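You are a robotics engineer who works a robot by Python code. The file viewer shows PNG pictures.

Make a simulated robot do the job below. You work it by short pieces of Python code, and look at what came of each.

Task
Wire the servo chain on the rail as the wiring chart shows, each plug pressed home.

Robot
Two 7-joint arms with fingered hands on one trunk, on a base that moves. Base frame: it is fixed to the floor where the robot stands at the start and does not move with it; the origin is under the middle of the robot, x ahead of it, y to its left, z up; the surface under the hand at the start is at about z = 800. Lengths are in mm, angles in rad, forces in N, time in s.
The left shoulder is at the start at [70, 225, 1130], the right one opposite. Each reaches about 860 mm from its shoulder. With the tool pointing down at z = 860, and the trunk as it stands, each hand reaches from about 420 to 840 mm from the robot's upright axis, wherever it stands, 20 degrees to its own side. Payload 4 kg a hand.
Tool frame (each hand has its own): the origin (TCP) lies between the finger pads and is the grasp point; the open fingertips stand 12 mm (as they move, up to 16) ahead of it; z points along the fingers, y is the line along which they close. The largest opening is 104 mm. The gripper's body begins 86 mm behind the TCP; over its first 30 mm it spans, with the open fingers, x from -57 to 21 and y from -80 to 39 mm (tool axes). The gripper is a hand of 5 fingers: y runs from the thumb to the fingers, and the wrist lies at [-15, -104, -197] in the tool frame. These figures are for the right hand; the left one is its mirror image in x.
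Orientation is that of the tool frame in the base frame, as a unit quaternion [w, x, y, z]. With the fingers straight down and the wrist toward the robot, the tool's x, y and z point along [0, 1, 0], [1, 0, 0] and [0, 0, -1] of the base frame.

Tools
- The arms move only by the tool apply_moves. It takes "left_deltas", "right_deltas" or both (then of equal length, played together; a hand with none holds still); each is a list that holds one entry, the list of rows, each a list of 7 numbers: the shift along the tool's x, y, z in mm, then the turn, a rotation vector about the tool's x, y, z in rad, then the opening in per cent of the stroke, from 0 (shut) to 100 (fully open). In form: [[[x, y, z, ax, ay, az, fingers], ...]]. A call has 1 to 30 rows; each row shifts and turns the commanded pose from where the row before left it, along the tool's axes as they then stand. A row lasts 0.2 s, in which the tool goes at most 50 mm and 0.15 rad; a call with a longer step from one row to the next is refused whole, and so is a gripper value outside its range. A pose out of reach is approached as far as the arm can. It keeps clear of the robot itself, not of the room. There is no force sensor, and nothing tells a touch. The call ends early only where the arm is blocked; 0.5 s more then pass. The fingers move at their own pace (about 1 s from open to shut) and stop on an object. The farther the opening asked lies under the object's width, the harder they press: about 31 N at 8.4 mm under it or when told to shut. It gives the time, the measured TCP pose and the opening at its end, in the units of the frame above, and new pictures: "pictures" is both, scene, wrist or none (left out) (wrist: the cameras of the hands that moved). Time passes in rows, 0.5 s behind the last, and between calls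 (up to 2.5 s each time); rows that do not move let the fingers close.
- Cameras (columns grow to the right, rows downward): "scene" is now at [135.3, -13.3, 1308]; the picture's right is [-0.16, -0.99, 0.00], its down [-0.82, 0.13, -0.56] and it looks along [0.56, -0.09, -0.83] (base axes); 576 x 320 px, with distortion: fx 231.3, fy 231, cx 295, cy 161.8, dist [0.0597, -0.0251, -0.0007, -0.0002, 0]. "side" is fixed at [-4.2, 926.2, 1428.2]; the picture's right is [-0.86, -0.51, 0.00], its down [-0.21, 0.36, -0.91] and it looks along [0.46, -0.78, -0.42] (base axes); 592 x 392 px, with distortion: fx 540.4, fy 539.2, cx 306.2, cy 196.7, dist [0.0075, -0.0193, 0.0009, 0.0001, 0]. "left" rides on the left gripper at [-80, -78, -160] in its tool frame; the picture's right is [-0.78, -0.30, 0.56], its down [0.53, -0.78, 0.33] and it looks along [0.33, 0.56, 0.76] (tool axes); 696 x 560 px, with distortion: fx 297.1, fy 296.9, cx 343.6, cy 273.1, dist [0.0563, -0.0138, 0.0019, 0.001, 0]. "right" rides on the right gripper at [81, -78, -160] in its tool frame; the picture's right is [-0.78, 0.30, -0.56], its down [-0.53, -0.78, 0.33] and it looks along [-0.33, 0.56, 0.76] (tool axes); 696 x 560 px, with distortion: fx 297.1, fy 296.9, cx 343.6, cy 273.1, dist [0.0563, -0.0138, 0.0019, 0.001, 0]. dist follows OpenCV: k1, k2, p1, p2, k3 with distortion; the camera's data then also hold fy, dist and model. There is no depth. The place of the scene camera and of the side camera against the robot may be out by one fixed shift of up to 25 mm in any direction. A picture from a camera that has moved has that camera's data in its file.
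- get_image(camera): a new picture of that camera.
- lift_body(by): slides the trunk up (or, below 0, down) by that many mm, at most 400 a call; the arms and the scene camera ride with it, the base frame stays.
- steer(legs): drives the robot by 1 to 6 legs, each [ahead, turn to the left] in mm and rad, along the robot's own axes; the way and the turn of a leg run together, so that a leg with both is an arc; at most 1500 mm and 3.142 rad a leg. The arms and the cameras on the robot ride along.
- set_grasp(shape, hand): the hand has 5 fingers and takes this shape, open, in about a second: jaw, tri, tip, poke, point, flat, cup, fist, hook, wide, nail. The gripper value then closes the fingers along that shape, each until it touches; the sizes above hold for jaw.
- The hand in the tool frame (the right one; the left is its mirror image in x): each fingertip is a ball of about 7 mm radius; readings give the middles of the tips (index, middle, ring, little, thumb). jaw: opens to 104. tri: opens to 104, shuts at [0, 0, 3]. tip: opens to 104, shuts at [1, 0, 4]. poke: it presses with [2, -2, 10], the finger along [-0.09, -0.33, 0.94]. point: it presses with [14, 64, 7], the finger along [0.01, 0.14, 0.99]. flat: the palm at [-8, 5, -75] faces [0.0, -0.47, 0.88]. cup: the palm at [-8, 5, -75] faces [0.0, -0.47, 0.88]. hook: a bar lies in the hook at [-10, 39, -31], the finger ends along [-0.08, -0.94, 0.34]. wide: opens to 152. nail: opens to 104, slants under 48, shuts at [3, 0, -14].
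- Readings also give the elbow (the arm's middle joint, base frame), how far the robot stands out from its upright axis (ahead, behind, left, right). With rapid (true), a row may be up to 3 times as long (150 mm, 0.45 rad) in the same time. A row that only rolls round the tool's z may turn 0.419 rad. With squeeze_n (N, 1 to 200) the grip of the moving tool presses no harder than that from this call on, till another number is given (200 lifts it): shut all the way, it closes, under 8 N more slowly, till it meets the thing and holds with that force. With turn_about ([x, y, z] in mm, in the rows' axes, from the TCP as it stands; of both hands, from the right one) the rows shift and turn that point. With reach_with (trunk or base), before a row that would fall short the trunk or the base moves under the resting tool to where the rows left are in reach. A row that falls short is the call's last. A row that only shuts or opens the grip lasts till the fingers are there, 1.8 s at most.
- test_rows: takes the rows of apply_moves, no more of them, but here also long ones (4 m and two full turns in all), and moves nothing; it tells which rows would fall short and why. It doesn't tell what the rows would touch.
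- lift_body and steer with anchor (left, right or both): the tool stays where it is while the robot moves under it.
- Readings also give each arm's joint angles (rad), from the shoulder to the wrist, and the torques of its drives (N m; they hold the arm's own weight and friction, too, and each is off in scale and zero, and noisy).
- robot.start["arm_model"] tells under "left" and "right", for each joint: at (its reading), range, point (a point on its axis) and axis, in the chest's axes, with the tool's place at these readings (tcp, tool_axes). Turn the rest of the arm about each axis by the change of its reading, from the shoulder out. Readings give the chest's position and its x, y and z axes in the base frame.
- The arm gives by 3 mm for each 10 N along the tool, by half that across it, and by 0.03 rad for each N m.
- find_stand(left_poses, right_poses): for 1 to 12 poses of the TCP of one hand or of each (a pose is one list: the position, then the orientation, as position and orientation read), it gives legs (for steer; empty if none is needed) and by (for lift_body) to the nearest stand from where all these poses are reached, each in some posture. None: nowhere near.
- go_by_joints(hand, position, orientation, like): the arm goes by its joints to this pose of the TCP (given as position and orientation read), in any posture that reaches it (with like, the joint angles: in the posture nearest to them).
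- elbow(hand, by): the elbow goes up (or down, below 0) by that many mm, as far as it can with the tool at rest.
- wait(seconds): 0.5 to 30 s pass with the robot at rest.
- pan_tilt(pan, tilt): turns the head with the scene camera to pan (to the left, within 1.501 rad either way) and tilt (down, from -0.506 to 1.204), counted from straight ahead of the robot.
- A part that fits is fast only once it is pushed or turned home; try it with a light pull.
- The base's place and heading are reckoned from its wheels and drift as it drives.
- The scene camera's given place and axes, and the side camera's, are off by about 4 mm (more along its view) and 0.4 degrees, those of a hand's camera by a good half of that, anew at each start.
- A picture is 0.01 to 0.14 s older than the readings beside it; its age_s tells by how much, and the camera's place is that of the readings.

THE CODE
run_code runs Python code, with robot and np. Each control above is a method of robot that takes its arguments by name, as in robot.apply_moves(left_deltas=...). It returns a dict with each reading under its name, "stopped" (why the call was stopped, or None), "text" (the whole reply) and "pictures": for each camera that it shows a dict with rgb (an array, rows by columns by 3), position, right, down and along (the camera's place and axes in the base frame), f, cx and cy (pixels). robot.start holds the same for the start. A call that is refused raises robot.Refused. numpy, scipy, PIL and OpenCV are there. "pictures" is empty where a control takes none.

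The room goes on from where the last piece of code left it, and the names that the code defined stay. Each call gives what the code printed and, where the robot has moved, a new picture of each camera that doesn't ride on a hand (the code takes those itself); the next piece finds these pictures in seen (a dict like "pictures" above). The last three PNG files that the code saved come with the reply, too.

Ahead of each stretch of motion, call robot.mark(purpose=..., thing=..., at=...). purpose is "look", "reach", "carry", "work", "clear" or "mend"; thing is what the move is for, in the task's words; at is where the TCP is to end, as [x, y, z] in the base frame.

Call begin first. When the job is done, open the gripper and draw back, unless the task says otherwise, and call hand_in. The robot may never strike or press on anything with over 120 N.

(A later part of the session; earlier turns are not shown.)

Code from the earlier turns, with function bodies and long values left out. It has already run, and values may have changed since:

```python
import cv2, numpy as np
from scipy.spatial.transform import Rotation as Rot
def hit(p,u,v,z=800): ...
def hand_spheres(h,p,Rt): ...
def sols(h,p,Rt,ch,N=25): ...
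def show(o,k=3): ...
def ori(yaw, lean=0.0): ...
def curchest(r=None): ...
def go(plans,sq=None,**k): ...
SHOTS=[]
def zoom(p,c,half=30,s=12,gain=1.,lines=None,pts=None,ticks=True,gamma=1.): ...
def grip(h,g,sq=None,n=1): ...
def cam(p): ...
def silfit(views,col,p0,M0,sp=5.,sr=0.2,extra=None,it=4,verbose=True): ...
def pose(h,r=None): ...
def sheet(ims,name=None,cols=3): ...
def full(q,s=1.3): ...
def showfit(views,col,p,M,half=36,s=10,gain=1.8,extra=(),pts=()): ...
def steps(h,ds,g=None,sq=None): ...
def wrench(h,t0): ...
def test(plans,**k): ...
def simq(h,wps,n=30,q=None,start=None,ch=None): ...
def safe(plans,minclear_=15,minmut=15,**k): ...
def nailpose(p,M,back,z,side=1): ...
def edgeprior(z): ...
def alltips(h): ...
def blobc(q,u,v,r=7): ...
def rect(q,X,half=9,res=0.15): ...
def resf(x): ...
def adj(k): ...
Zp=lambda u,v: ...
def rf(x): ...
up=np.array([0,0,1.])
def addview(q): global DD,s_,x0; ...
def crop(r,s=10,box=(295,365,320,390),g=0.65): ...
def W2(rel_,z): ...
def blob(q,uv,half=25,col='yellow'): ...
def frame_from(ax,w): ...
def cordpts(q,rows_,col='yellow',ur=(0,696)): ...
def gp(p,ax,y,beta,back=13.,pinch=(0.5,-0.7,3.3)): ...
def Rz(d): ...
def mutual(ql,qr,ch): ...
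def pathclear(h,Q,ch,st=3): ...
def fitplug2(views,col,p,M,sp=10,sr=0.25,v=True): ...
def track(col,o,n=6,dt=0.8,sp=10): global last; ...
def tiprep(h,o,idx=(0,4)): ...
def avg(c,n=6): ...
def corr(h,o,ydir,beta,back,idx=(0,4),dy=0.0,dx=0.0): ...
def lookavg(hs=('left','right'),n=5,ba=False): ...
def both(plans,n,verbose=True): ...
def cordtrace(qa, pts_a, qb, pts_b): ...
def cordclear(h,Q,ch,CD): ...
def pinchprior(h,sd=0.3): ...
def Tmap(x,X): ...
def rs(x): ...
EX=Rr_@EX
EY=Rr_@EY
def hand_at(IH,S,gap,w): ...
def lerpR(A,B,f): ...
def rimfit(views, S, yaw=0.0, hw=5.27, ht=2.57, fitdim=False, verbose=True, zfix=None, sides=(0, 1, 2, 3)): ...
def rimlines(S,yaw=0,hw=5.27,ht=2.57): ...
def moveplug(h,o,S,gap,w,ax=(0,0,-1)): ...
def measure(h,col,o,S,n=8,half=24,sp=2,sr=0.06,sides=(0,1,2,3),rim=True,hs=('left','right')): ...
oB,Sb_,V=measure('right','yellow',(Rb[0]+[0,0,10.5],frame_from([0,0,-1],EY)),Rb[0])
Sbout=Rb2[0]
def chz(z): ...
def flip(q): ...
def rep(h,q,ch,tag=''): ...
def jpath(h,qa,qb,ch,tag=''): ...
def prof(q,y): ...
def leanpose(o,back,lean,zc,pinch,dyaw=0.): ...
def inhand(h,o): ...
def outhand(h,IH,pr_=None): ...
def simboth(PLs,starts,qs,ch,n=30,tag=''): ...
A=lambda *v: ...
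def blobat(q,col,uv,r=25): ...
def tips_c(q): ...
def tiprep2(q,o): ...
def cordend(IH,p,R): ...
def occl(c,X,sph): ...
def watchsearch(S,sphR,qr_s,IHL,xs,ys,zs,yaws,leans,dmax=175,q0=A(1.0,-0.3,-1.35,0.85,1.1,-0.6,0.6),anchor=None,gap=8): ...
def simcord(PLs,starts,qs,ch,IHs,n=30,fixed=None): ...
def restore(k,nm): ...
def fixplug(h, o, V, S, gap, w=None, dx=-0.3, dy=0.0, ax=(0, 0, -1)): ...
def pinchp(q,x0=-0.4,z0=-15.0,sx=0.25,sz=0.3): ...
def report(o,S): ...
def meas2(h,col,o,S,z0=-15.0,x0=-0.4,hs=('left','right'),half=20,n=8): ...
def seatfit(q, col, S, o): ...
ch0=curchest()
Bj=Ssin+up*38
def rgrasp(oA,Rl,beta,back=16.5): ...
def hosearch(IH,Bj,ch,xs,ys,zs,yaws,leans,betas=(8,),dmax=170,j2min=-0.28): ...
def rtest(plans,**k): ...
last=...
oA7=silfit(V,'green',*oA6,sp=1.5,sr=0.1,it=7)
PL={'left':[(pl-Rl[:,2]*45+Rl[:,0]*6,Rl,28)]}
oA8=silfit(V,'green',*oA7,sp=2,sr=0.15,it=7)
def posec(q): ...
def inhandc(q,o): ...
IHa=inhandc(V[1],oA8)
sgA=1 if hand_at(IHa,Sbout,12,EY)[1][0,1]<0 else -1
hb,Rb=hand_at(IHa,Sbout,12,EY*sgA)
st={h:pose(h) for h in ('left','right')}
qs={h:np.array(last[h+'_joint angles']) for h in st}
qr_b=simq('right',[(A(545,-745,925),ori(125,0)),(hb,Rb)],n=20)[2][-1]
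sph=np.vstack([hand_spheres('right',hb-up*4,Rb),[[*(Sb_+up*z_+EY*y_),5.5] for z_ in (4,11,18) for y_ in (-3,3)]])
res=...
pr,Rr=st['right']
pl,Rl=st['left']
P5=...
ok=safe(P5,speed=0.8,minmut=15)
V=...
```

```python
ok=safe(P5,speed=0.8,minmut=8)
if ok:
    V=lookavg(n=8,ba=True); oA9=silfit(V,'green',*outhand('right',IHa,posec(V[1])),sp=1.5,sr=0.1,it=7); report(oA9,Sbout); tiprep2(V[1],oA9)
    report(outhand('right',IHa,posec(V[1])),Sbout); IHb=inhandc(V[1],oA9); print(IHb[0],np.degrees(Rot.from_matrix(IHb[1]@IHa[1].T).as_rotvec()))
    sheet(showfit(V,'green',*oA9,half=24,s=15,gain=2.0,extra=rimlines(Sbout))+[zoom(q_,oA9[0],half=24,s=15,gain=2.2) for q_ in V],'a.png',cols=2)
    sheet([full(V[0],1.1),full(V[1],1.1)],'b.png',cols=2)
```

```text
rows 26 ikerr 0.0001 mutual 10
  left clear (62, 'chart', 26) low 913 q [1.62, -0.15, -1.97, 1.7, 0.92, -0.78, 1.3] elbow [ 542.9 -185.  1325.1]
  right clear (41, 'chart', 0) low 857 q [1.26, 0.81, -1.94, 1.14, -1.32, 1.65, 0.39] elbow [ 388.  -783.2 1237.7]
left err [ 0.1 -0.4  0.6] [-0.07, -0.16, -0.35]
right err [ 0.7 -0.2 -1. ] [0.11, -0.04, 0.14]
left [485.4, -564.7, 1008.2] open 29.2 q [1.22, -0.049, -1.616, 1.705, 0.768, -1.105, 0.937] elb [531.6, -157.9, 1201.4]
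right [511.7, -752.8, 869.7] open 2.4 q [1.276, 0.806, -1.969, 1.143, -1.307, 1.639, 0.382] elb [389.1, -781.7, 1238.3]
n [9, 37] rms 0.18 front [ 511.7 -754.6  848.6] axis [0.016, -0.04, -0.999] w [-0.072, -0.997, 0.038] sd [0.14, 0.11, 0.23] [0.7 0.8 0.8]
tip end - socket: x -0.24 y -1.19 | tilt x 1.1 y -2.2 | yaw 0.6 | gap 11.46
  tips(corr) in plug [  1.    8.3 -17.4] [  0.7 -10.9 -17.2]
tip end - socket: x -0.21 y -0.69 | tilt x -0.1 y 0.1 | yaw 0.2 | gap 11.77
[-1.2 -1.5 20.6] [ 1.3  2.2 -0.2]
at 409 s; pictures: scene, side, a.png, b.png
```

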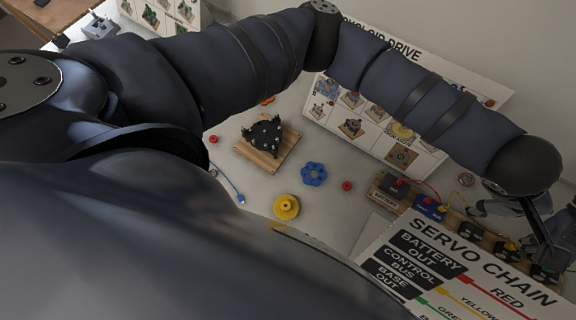

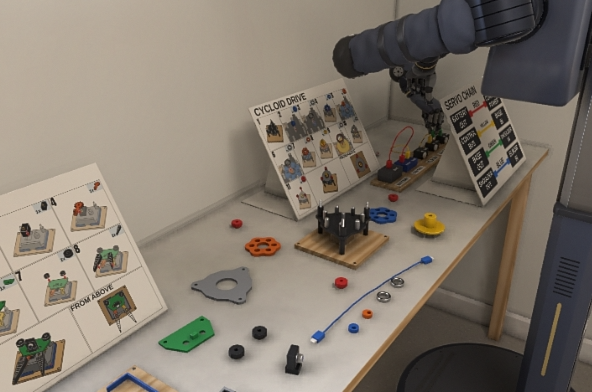

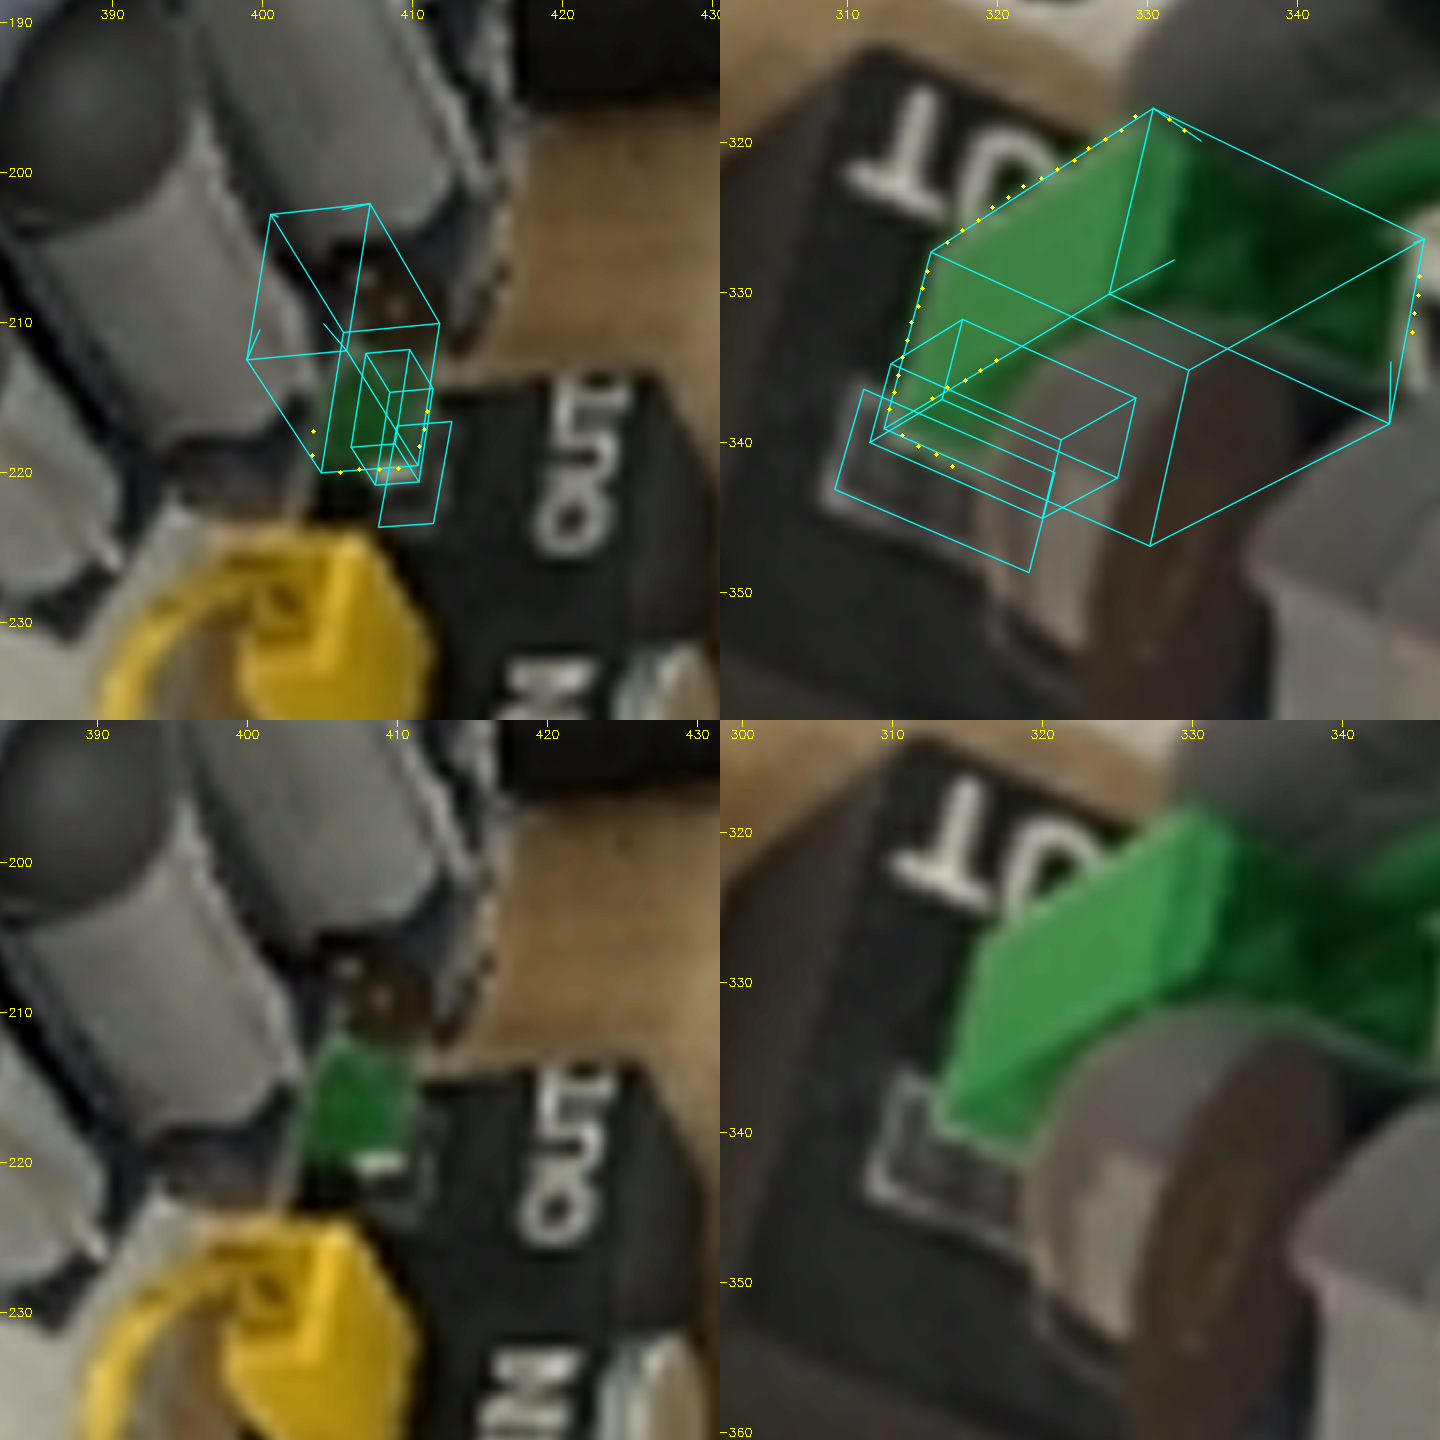

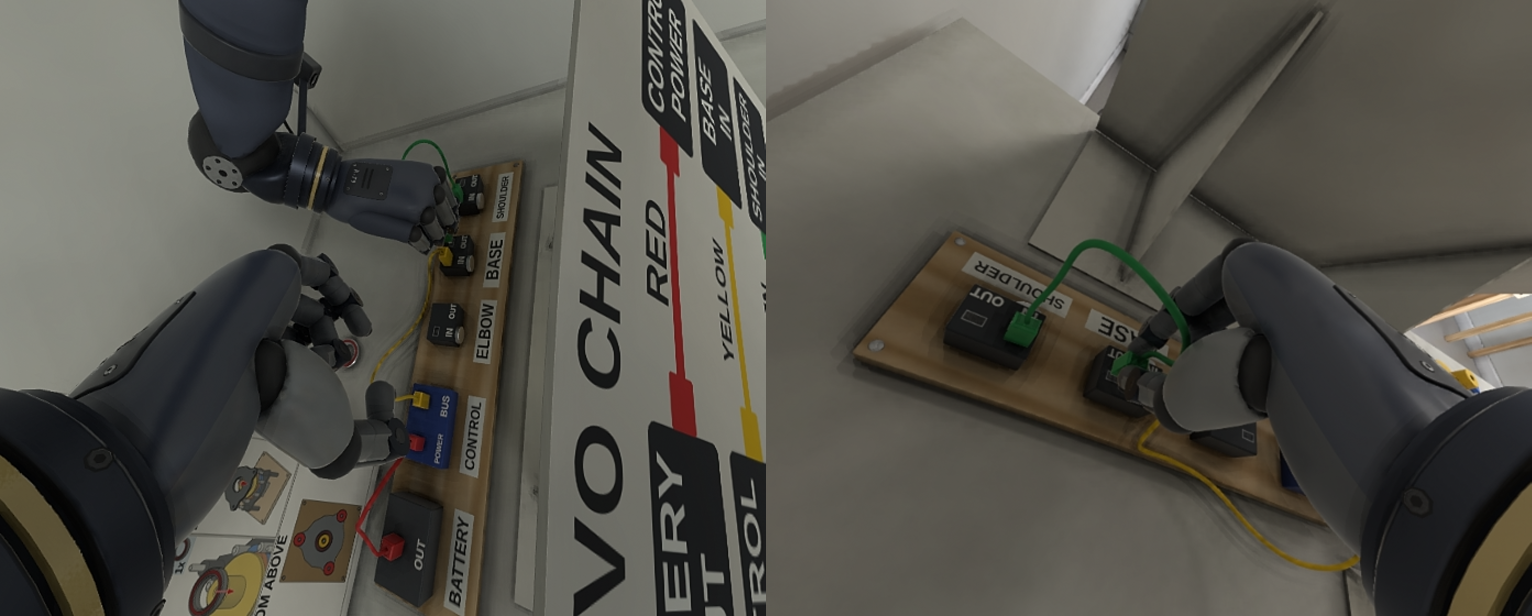

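```python
op=outhand('right',IHa,posec(V[1])); om=((oA9[0]*0.6+op[0]*0.4),lerpR(oA9[1],op[1],0.4))
pg,Rg=fixplug('right',om,V,Sbout,8.3,dx=-0.3,dy=0.0)
print(pg-pose('right')[0],np.degrees(Rot.from_matrix(Rg@pose('right')[1].T).as_rotvec()))
robot.mark(purpose='work',thing='green plug into BASE OUT',at=[float(v) for v in pg-up*8])
IHm=inhandc(V[1],om)
go({'right':[(pg,Rg,0)]},speed=0.3)
V=lookavg(n=10,ba=True); op=outhand('right',IHm,posec(V[1])); oA10=silfit(V,'green',*op,sp=1.0,sr=0.05,it=7); report(oA10,Sbout); tiprep2(V[1],oA10); report(op,Sbout)
sheet(showfit(V,'green',*oA10,half=20,s=18,gain=2.0,extra=rimlines(Sbout))+[zoom(q_,oA10[0]-oA10[1][:,2]*5,half=20,s=18,gain=2.2) for q_ in V],'a.png',cols=2)
```

```text
[ 0.3  0.4 -3.3] [ 1.3  0.5 -0.5]
right err [-0.3 -1.6  1.4] [-0.5, 0.03, -0.03]
right [513.3, -753.5, 866.5] open 2.4 q [1.264, 0.798, -1.962, 1.112, -1.292, 1.644, 0.36] elb [389.7, -781.8, 1239.5]
n [8, 33] rms 0.17 front [ 512.2 -754.5  845.9] axis [0.041, -0.044, -0.998] w [-0.072, -0.997, 0.041] sd [0.18, 0.14, 0.27] [0.7 1.3 0.8]
tip end - socket: x 0.43 y -1.07 | tilt x 2.6 y -2.3 | yaw 0.6 | gap 8.73
  tips(corr) in plug [  1.3   7.7 -17.7] [  1.1 -11.5 -16.9]
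tip end - socket: x 0.23 y -0.76 | tilt x 0.1 y -0.4 | yaw -0.0 | gap 8.93
at 410 s; pictures: scene, side, a.png
```

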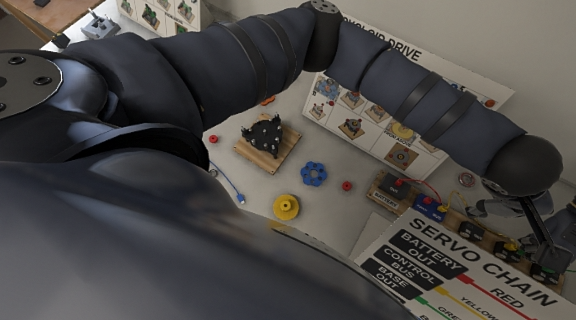

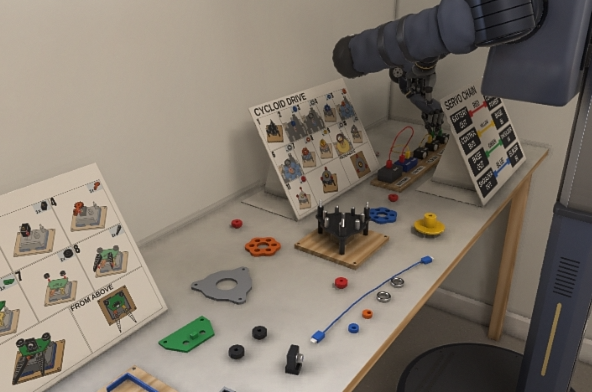

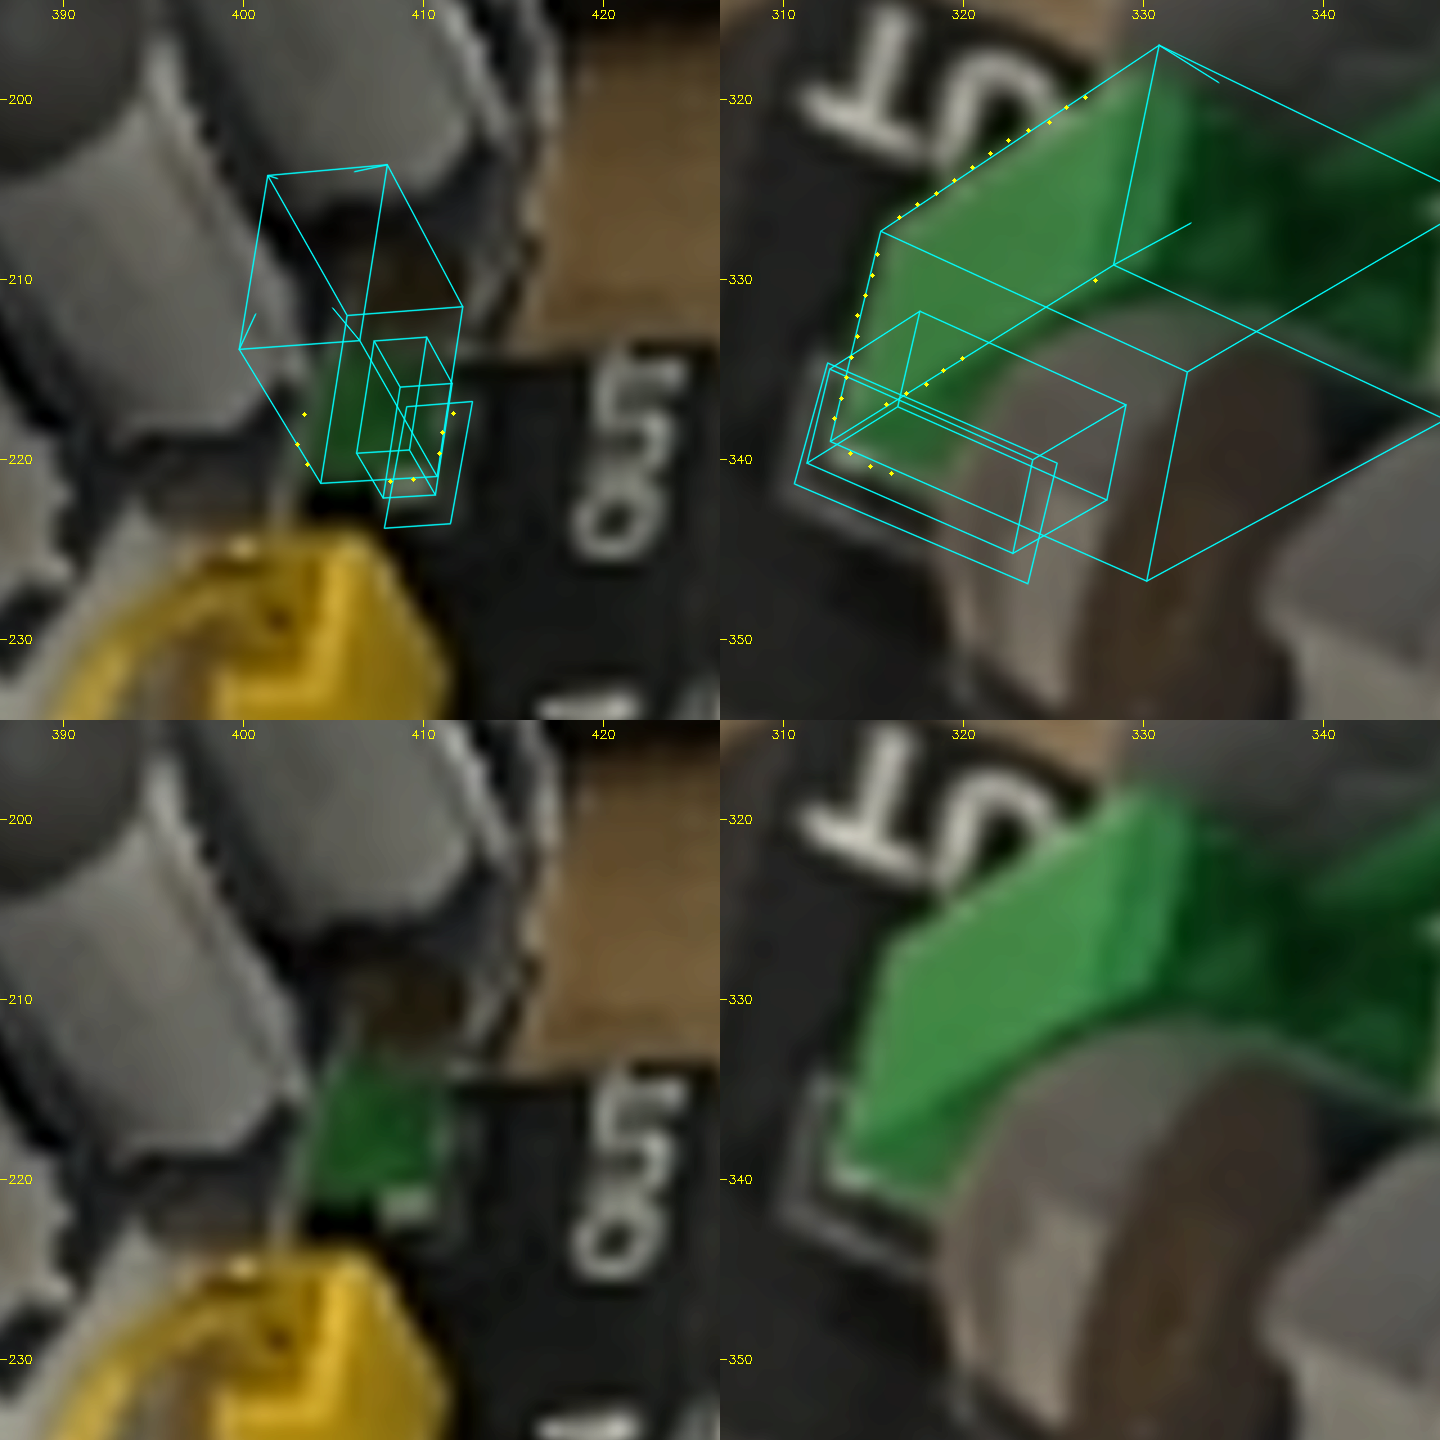

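```python
report(outhand('right',IHa,posec(V[1])),Sbout)
tq0=np.array(last['right_joint torques'])
steps('right',[-EX*0.3+EY*0.65-up*0.8,-up*1.5,-up*1.8,-up*1.8,-up*1.5]); print(wrench('right',tq0))
V=lookavg(n=10,ba=True); op=outhand('right',IHm,posec(V[1])); oA11=silfit(V,'green',*op,sp=1.0,sr=0.03,it=7); report(oA11,Sbout); tiprep2(V[1],oA11); report(op,Sbout)
sheet(showfit(V,'green',*oA11,half=20,s=18,gain=2.0,extra=rimlines(Sbout))+[zoom(q_,oA11[0]-oA11[1][:,2]*5,half=20,s=18,gain=2.2) for q_ in V],'a.png',cols=2)
```

```text
tip end - socket: x 0.26 y -0.46 | tilt x -0.6 y 0.9 | yaw -0.3 | gap 9.12
right moved [-0.3  1.7 -4.1] asked [-0.2  0.7 -7.4] rot [ 0.   0.  -0.2] tq [11.79, 1.87, 3.51, -0.52, 0.28, 0.01, -0.12] tips [1.4, 8.4, 4.3] [-0.3, -10.6, 2.4]
[ 0.3 -0.6  7.2]
n [7, 36] rms 0.18 front [ 512.4 -753.5  842.5] axis [0.021, -0.032, -0.999] w [-0.075, -0.997, 0.03] sd [0.13, 0.12, 0.25] [0.6 0.7 0.8]
tip end - socket: x 0.36 y 0.01 | tilt x 1.3 y -1.7 | yaw 0.5 | gap 5.34
  tips(corr) in plug [  0.9   8.2 -16.7] [  0.7 -11.  -16.3]
tip end - socket: x 0.22 y 0.42 | tilt x 0.1 y -0.5 | yaw -0.2 | gap 4.66
at 411 s; pictures: scene, side, a.png
```

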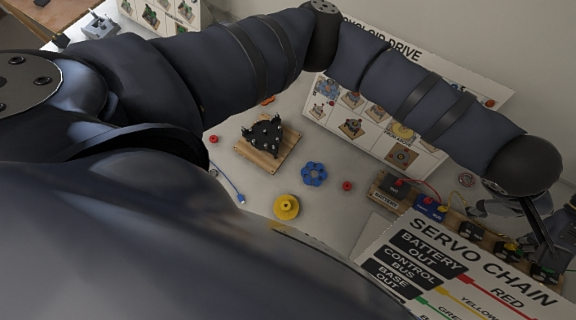

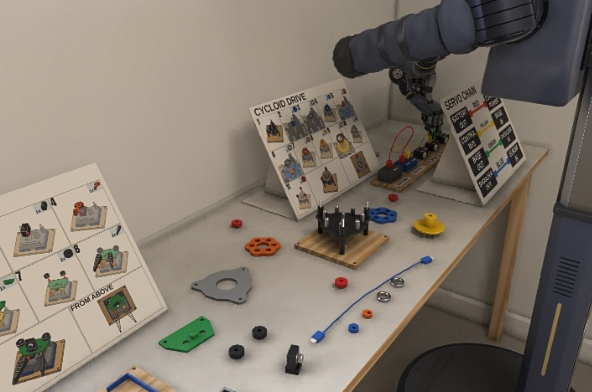

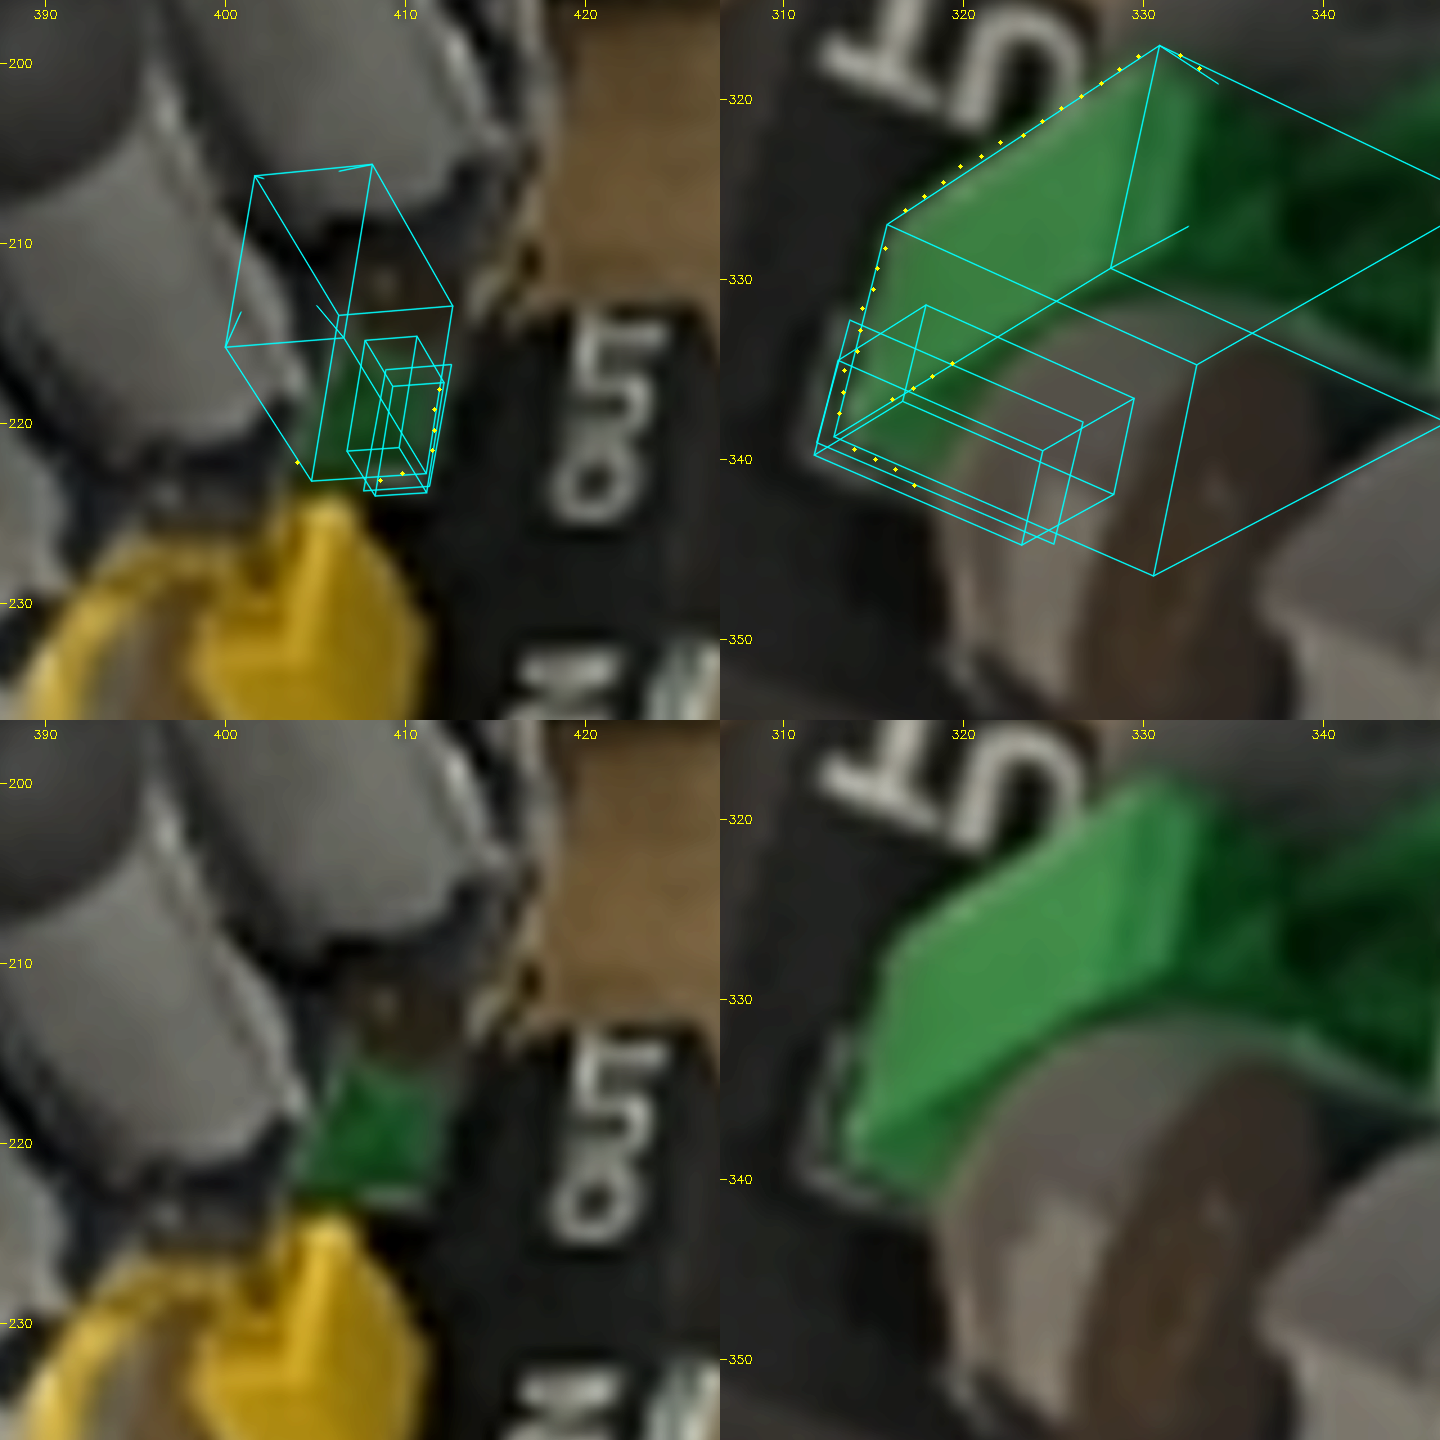

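```python
steps('right',[-up*1.5,-up*2,-up*2,-up*2,-up*2]); print(wrench('right',tq0))
V=lookavg(n=10,ba=True); op=outhand('right',IHm,posec(V[1])); oA12=silfit(V,'green',op[0]+up*1.5,op[1],sp=1.5,sr=0.03,it=7); report(oA12,Sbout); tiprep2(V[1],oA12); report(op,Sbout)
sheet(showfit(V,'green',*oA12,half=20,s=18,gain=2.0,extra=rimlines(Sbout))+[zoom(q_,oA12[0]-oA12[1][:,2]*5,half=20,s=18,gain=2.2) for q_ in V],'a.png',cols=2)
```

```text
right moved [ 0.1 -0.2 -7.1] asked [ 0.   0.  -9.5] rot [0.2 0.1 0. ] tq [9.28, 1.06, 2.67, 0.02, 0.49, -1.0, -0.24] tips [1.4, 8.4, 4.3] [0.3, -9.1, 3.5]
[ 0.5 -1.6 14.2]
n [8, 38] rms 0.26 front [ 512.1 -753.7  836.9] axis [-0.013, -0.022, -1.0] w [-0.056, -0.998, 0.023] sd [0.14, 0.14, 0.29] [0.6 0.6 0.9]
tip end - socket: x -0.18 y -0.22 | tilt x -0.6 y -1.3 | yaw 1.6 | gap -0.26
  tips(corr) in plug [  0.2   8.2 -15.1] [  1.   -9.3 -14.4]
tip end - socket: x 0.36 y 0.52 | tilt x -0.0 y -0.3 | yaw -0.2 | gap -2.27
at 412 s; pictures: scene, side, a.png
```

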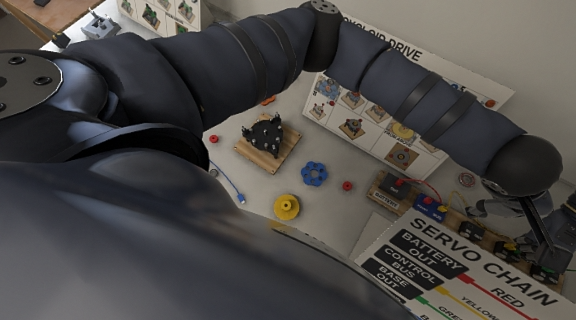

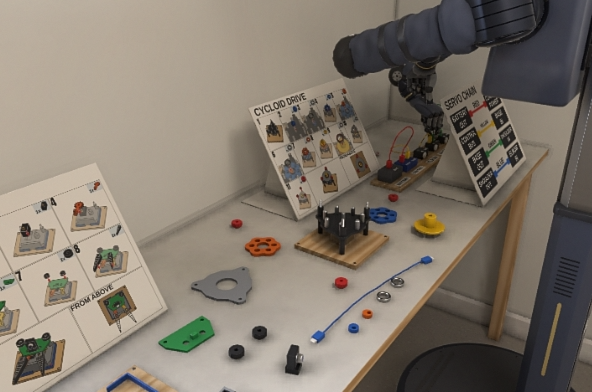

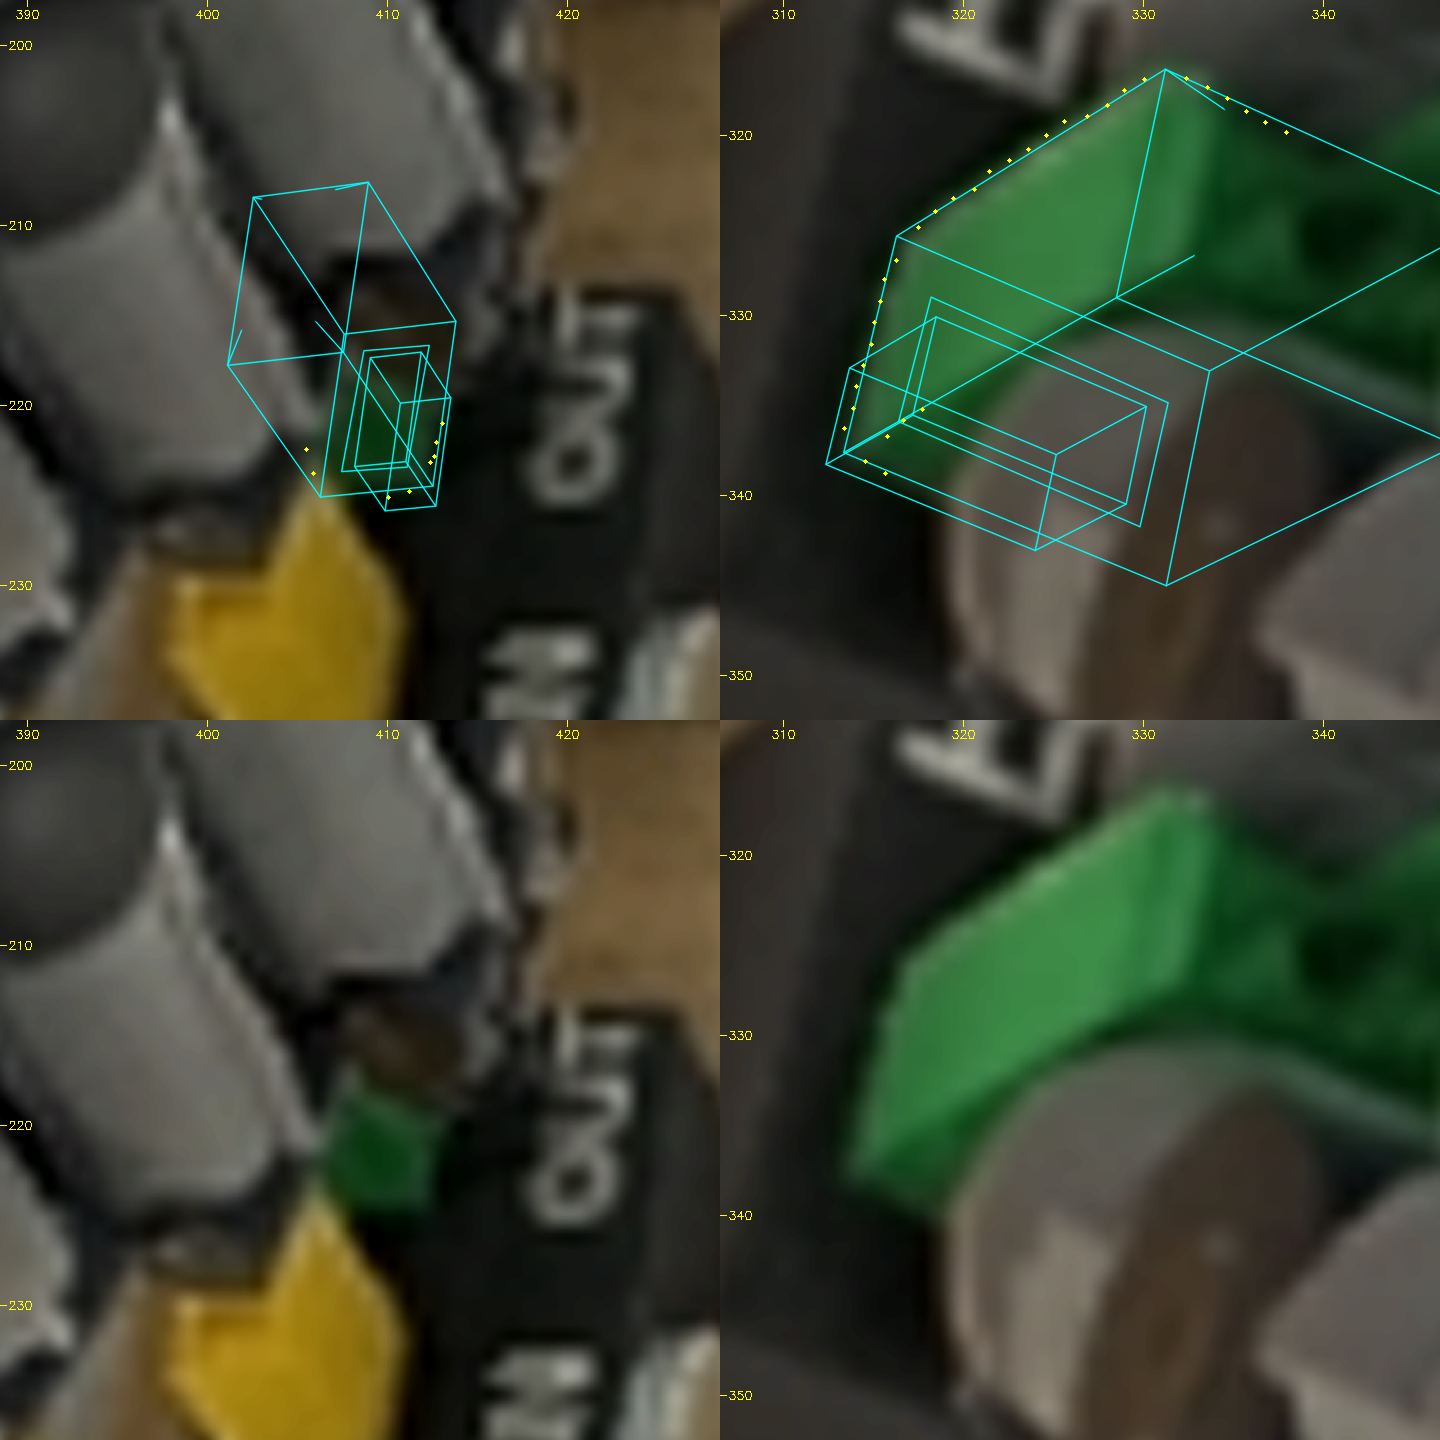

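```python
steps('right',[-up*2]); print(wrench('right',tq0))
V=lookavg(n=6,ba=True); o_=silfit(V,'green',*oA12,sp=1.5,sr=0.03,it=7); report(o_,Sbout); tiprep2(V[1],o_)
steps('right',[up*3,up*3,up*2.5,up*2]); print(wrench('right',tq0))
V=lookavg(n=10,ba=True); o_=silfit(V,'green',*o_,sp=1.5,sr=0.03,it=7); report(o_,Sbout); tiprep2(V[1],o_); seatfit(V[1],'green',Sbout,o_)
sheet(showfit(V,'green',*o_,half=20,s=18,gain=2.0,extra=rimlines(Sbout)),'a.png',cols=2)
sheet([full(V[0],1.1),full(V[1],1.1)],'b.png',cols=2)
```

```text
right moved [-0.2  0.1 -0.5] asked [ 0.  0. -2.] rot [-0. -0. -0.] tq [7.7, 0.64, 2.0, 0.38, 0.5, -1.47, -0.31] tips [1.4, 8.4, 4.3] [0.3, -9.1, 3.5]
[ 1.  -2.1 18.2]
n [7, 37] rms 0.2 front [ 512.1 -753.7  836.8] axis [0.003, -0.023, -1.0] w [-0.05, -0.998, 0.023] sd [0.14, 0.14, 0.3] [0.6 0.6 0.9]
tip end - socket: x -0.04 y -0.24 | tilt x 0.3 y -1.3 | yaw 1.9 | gap -0.32
  tips(corr) in plug [  0.    8.3 -14.9] [  0.9  -9.2 -13.9]
right moved [-0.3  0.4  2.4] asked [ 0.   0.  10.5] rot [0.3 0.1 0.1] tq [14.77, 2.6, 4.23, 0.09, 0.61, 1.0, 0.0] tips [1.4, 8.4, 4.3] [0.4, -10.5, 3.0]
[ 1.4 -1.2 -2.4]
n [9, 40] rms 0.22 front [ 511.8 -753.6  837.1] axis [0.007, -0.038, -0.999] w [-0.05, -0.998, 0.038] sd [0.13, 0.12, 0.25] [0.6 0.7 0.8]
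tip end - socket: x -0.27 y -0.25 | tilt x 0.6 y -2.2 | yaw 1.9 | gap -0.04
  tips(corr) in plug [  0.4   8.3 -16.8] [  1.4 -10.6 -16. ]
tip end - socket: x -0.27 y -0.20 | tilt x 1.2 y -2.4 | yaw 1.8 | gap -0.33
at 414 s; pictures: scene, side, a.png, b.png
```

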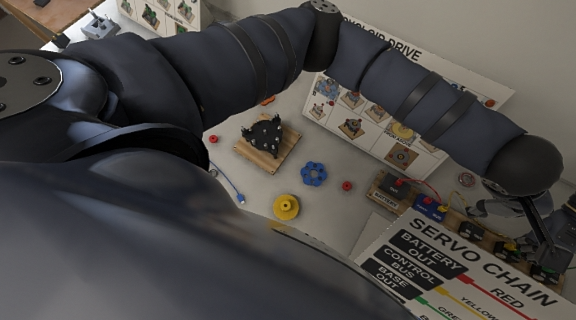

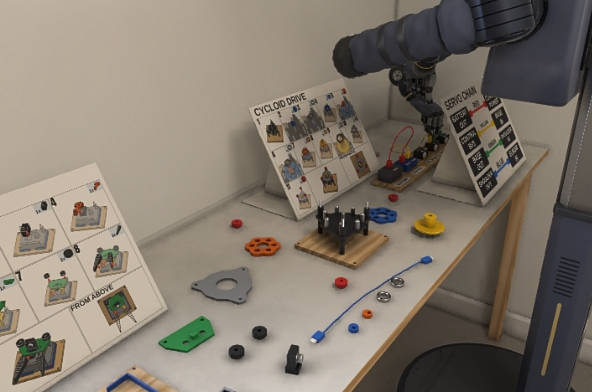

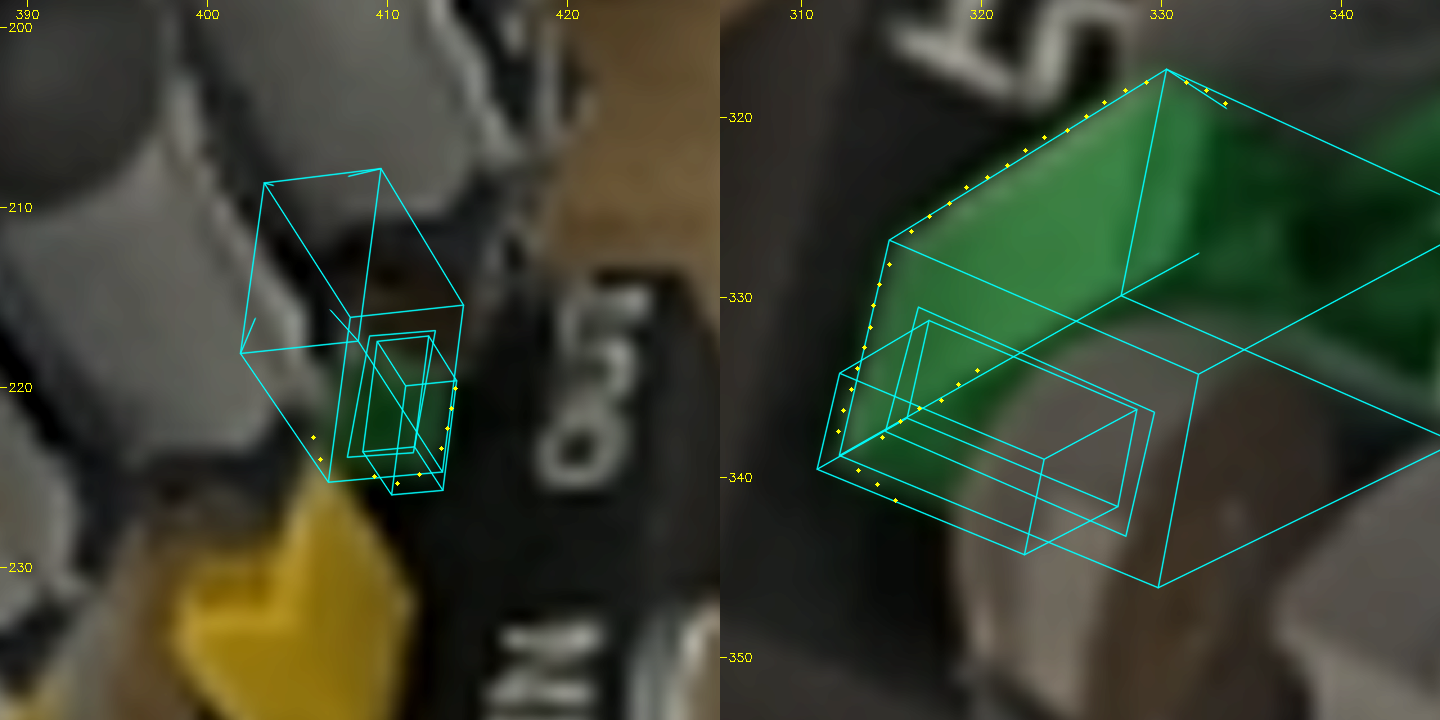

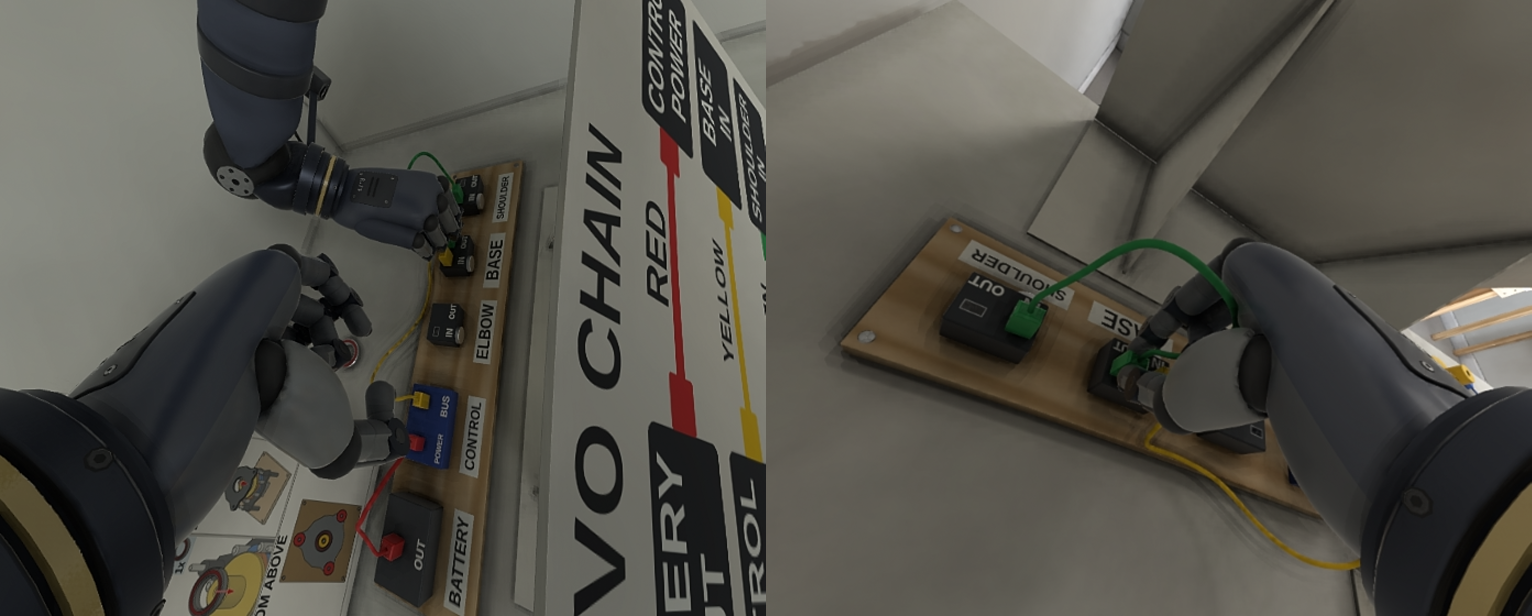

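```python
S_=avg('scene',4); D_=avg('side',4)
pa=np.array([(456,180),(445,165),(435,156),(425,153),(415,157),(409,166)])/1.1
pb=(np.array([(1033,300),(1050,286),(1075,273),(1100,258),(1125,247),(1148,243),(1175,250),(1200,265),(1222,285),(1235,308),(1233,326)])-[766,0])/1.1
print(cordtrace(V[0],pa,V[1],pb).round())
bL=hit(D_,318,337,805); bR=hit(D_,426,260,805); print(bL,bR,hit(S_,241,199,805))
sheet([zoom(D_,(370,300),half=70,s=7,gain=1.2)],'a.png')
ch0=curchest()
for lean in (0,-12,10):
    print(lean,end=''); show(sols('left',A(bL[0],bL[1],793),ori(-5,lean),ch0,14),4)
```

```text
[[ 500. -816.  873.]
 [ 494. -791.  924.]
 [ 505. -803.  928.]
 [ 511. -799.  939.]
 [ 517. -788.  948.]
 [ 522. -777.  949.]]
[364.4 262.5 805. ] [287.7 -82.3 805. ] [292.5 -72.  805. ]
0  n 13
   (215, 'drive') 0.65 [-0.4, 0.25, 1.17, 1.45, 1.09, -1.33, -1.33] [ 121.1   21.2 1023.9]
   (215, 'drive') 0.58 [-0.57, 0.34, 0.99, 1.45, 1.28, -1.14, -1.25] [  82.4   51.4 1054.7]
   (195, 'drive') 0.45 [-0.14, 0.18, 1.43, 1.45, 0.81, -1.55, -1.49] [192.   -7.1 998.9]
   (215, 'drive') 0.21 [-0.94, 0.66, 0.62, 1.45, 1.79, -0.66, -1.22] [  51.   139.4 1154.4]
-12  n 9
   (191, 'drive') 0.53 [-0.41, 0.13, 1.17, 1.59, 1.01, -1.17, -1.42] [ 109.1  -17.6 1016.5]
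   (191, 'drive') 0.53 [-0.42, 0.13, 1.16, 1.59, 1.01, -1.17, -1.41] [ 108.2  -17.1 1016.9]
   (191, 'drive') 0.46 [-0.69, 0.29, 0.89, 1.59, 1.23, -0.87, -1.24] [  48.4   38.5 1069.3]
   (179, 'drive') 0.45 [-0.08, 0.05, 1.5, 1.59, 0.73, -1.45, -1.66] [205.6 -52.1 989.5]
10  n 11
   (230, 'drive') 0.54 [-0.62, 0.49, 0.89, 1.29, 1.49, -1.18, -1.21] [  88.9   94.1 1078.7]
   (230, 'drive') 0.54 [-0.61, 0.49, 0.9, 1.29, 1.48, -1.18, -1.21] [  89.8   92.7 1077.1]
   (228, 'drive') 0.45 [-0.26, 0.32, 1.29, 1.29, 1.0, -1.55, -1.34] [ 165.3   37.9 1018.2]
   (230, 'drive') 0.48 [-0.28, 0.32, 1.26, 1.29, 1.04, -1.53, -1.32] [ 158.2   40.9 1021. ]
at 414 s; pictures: a.png
```

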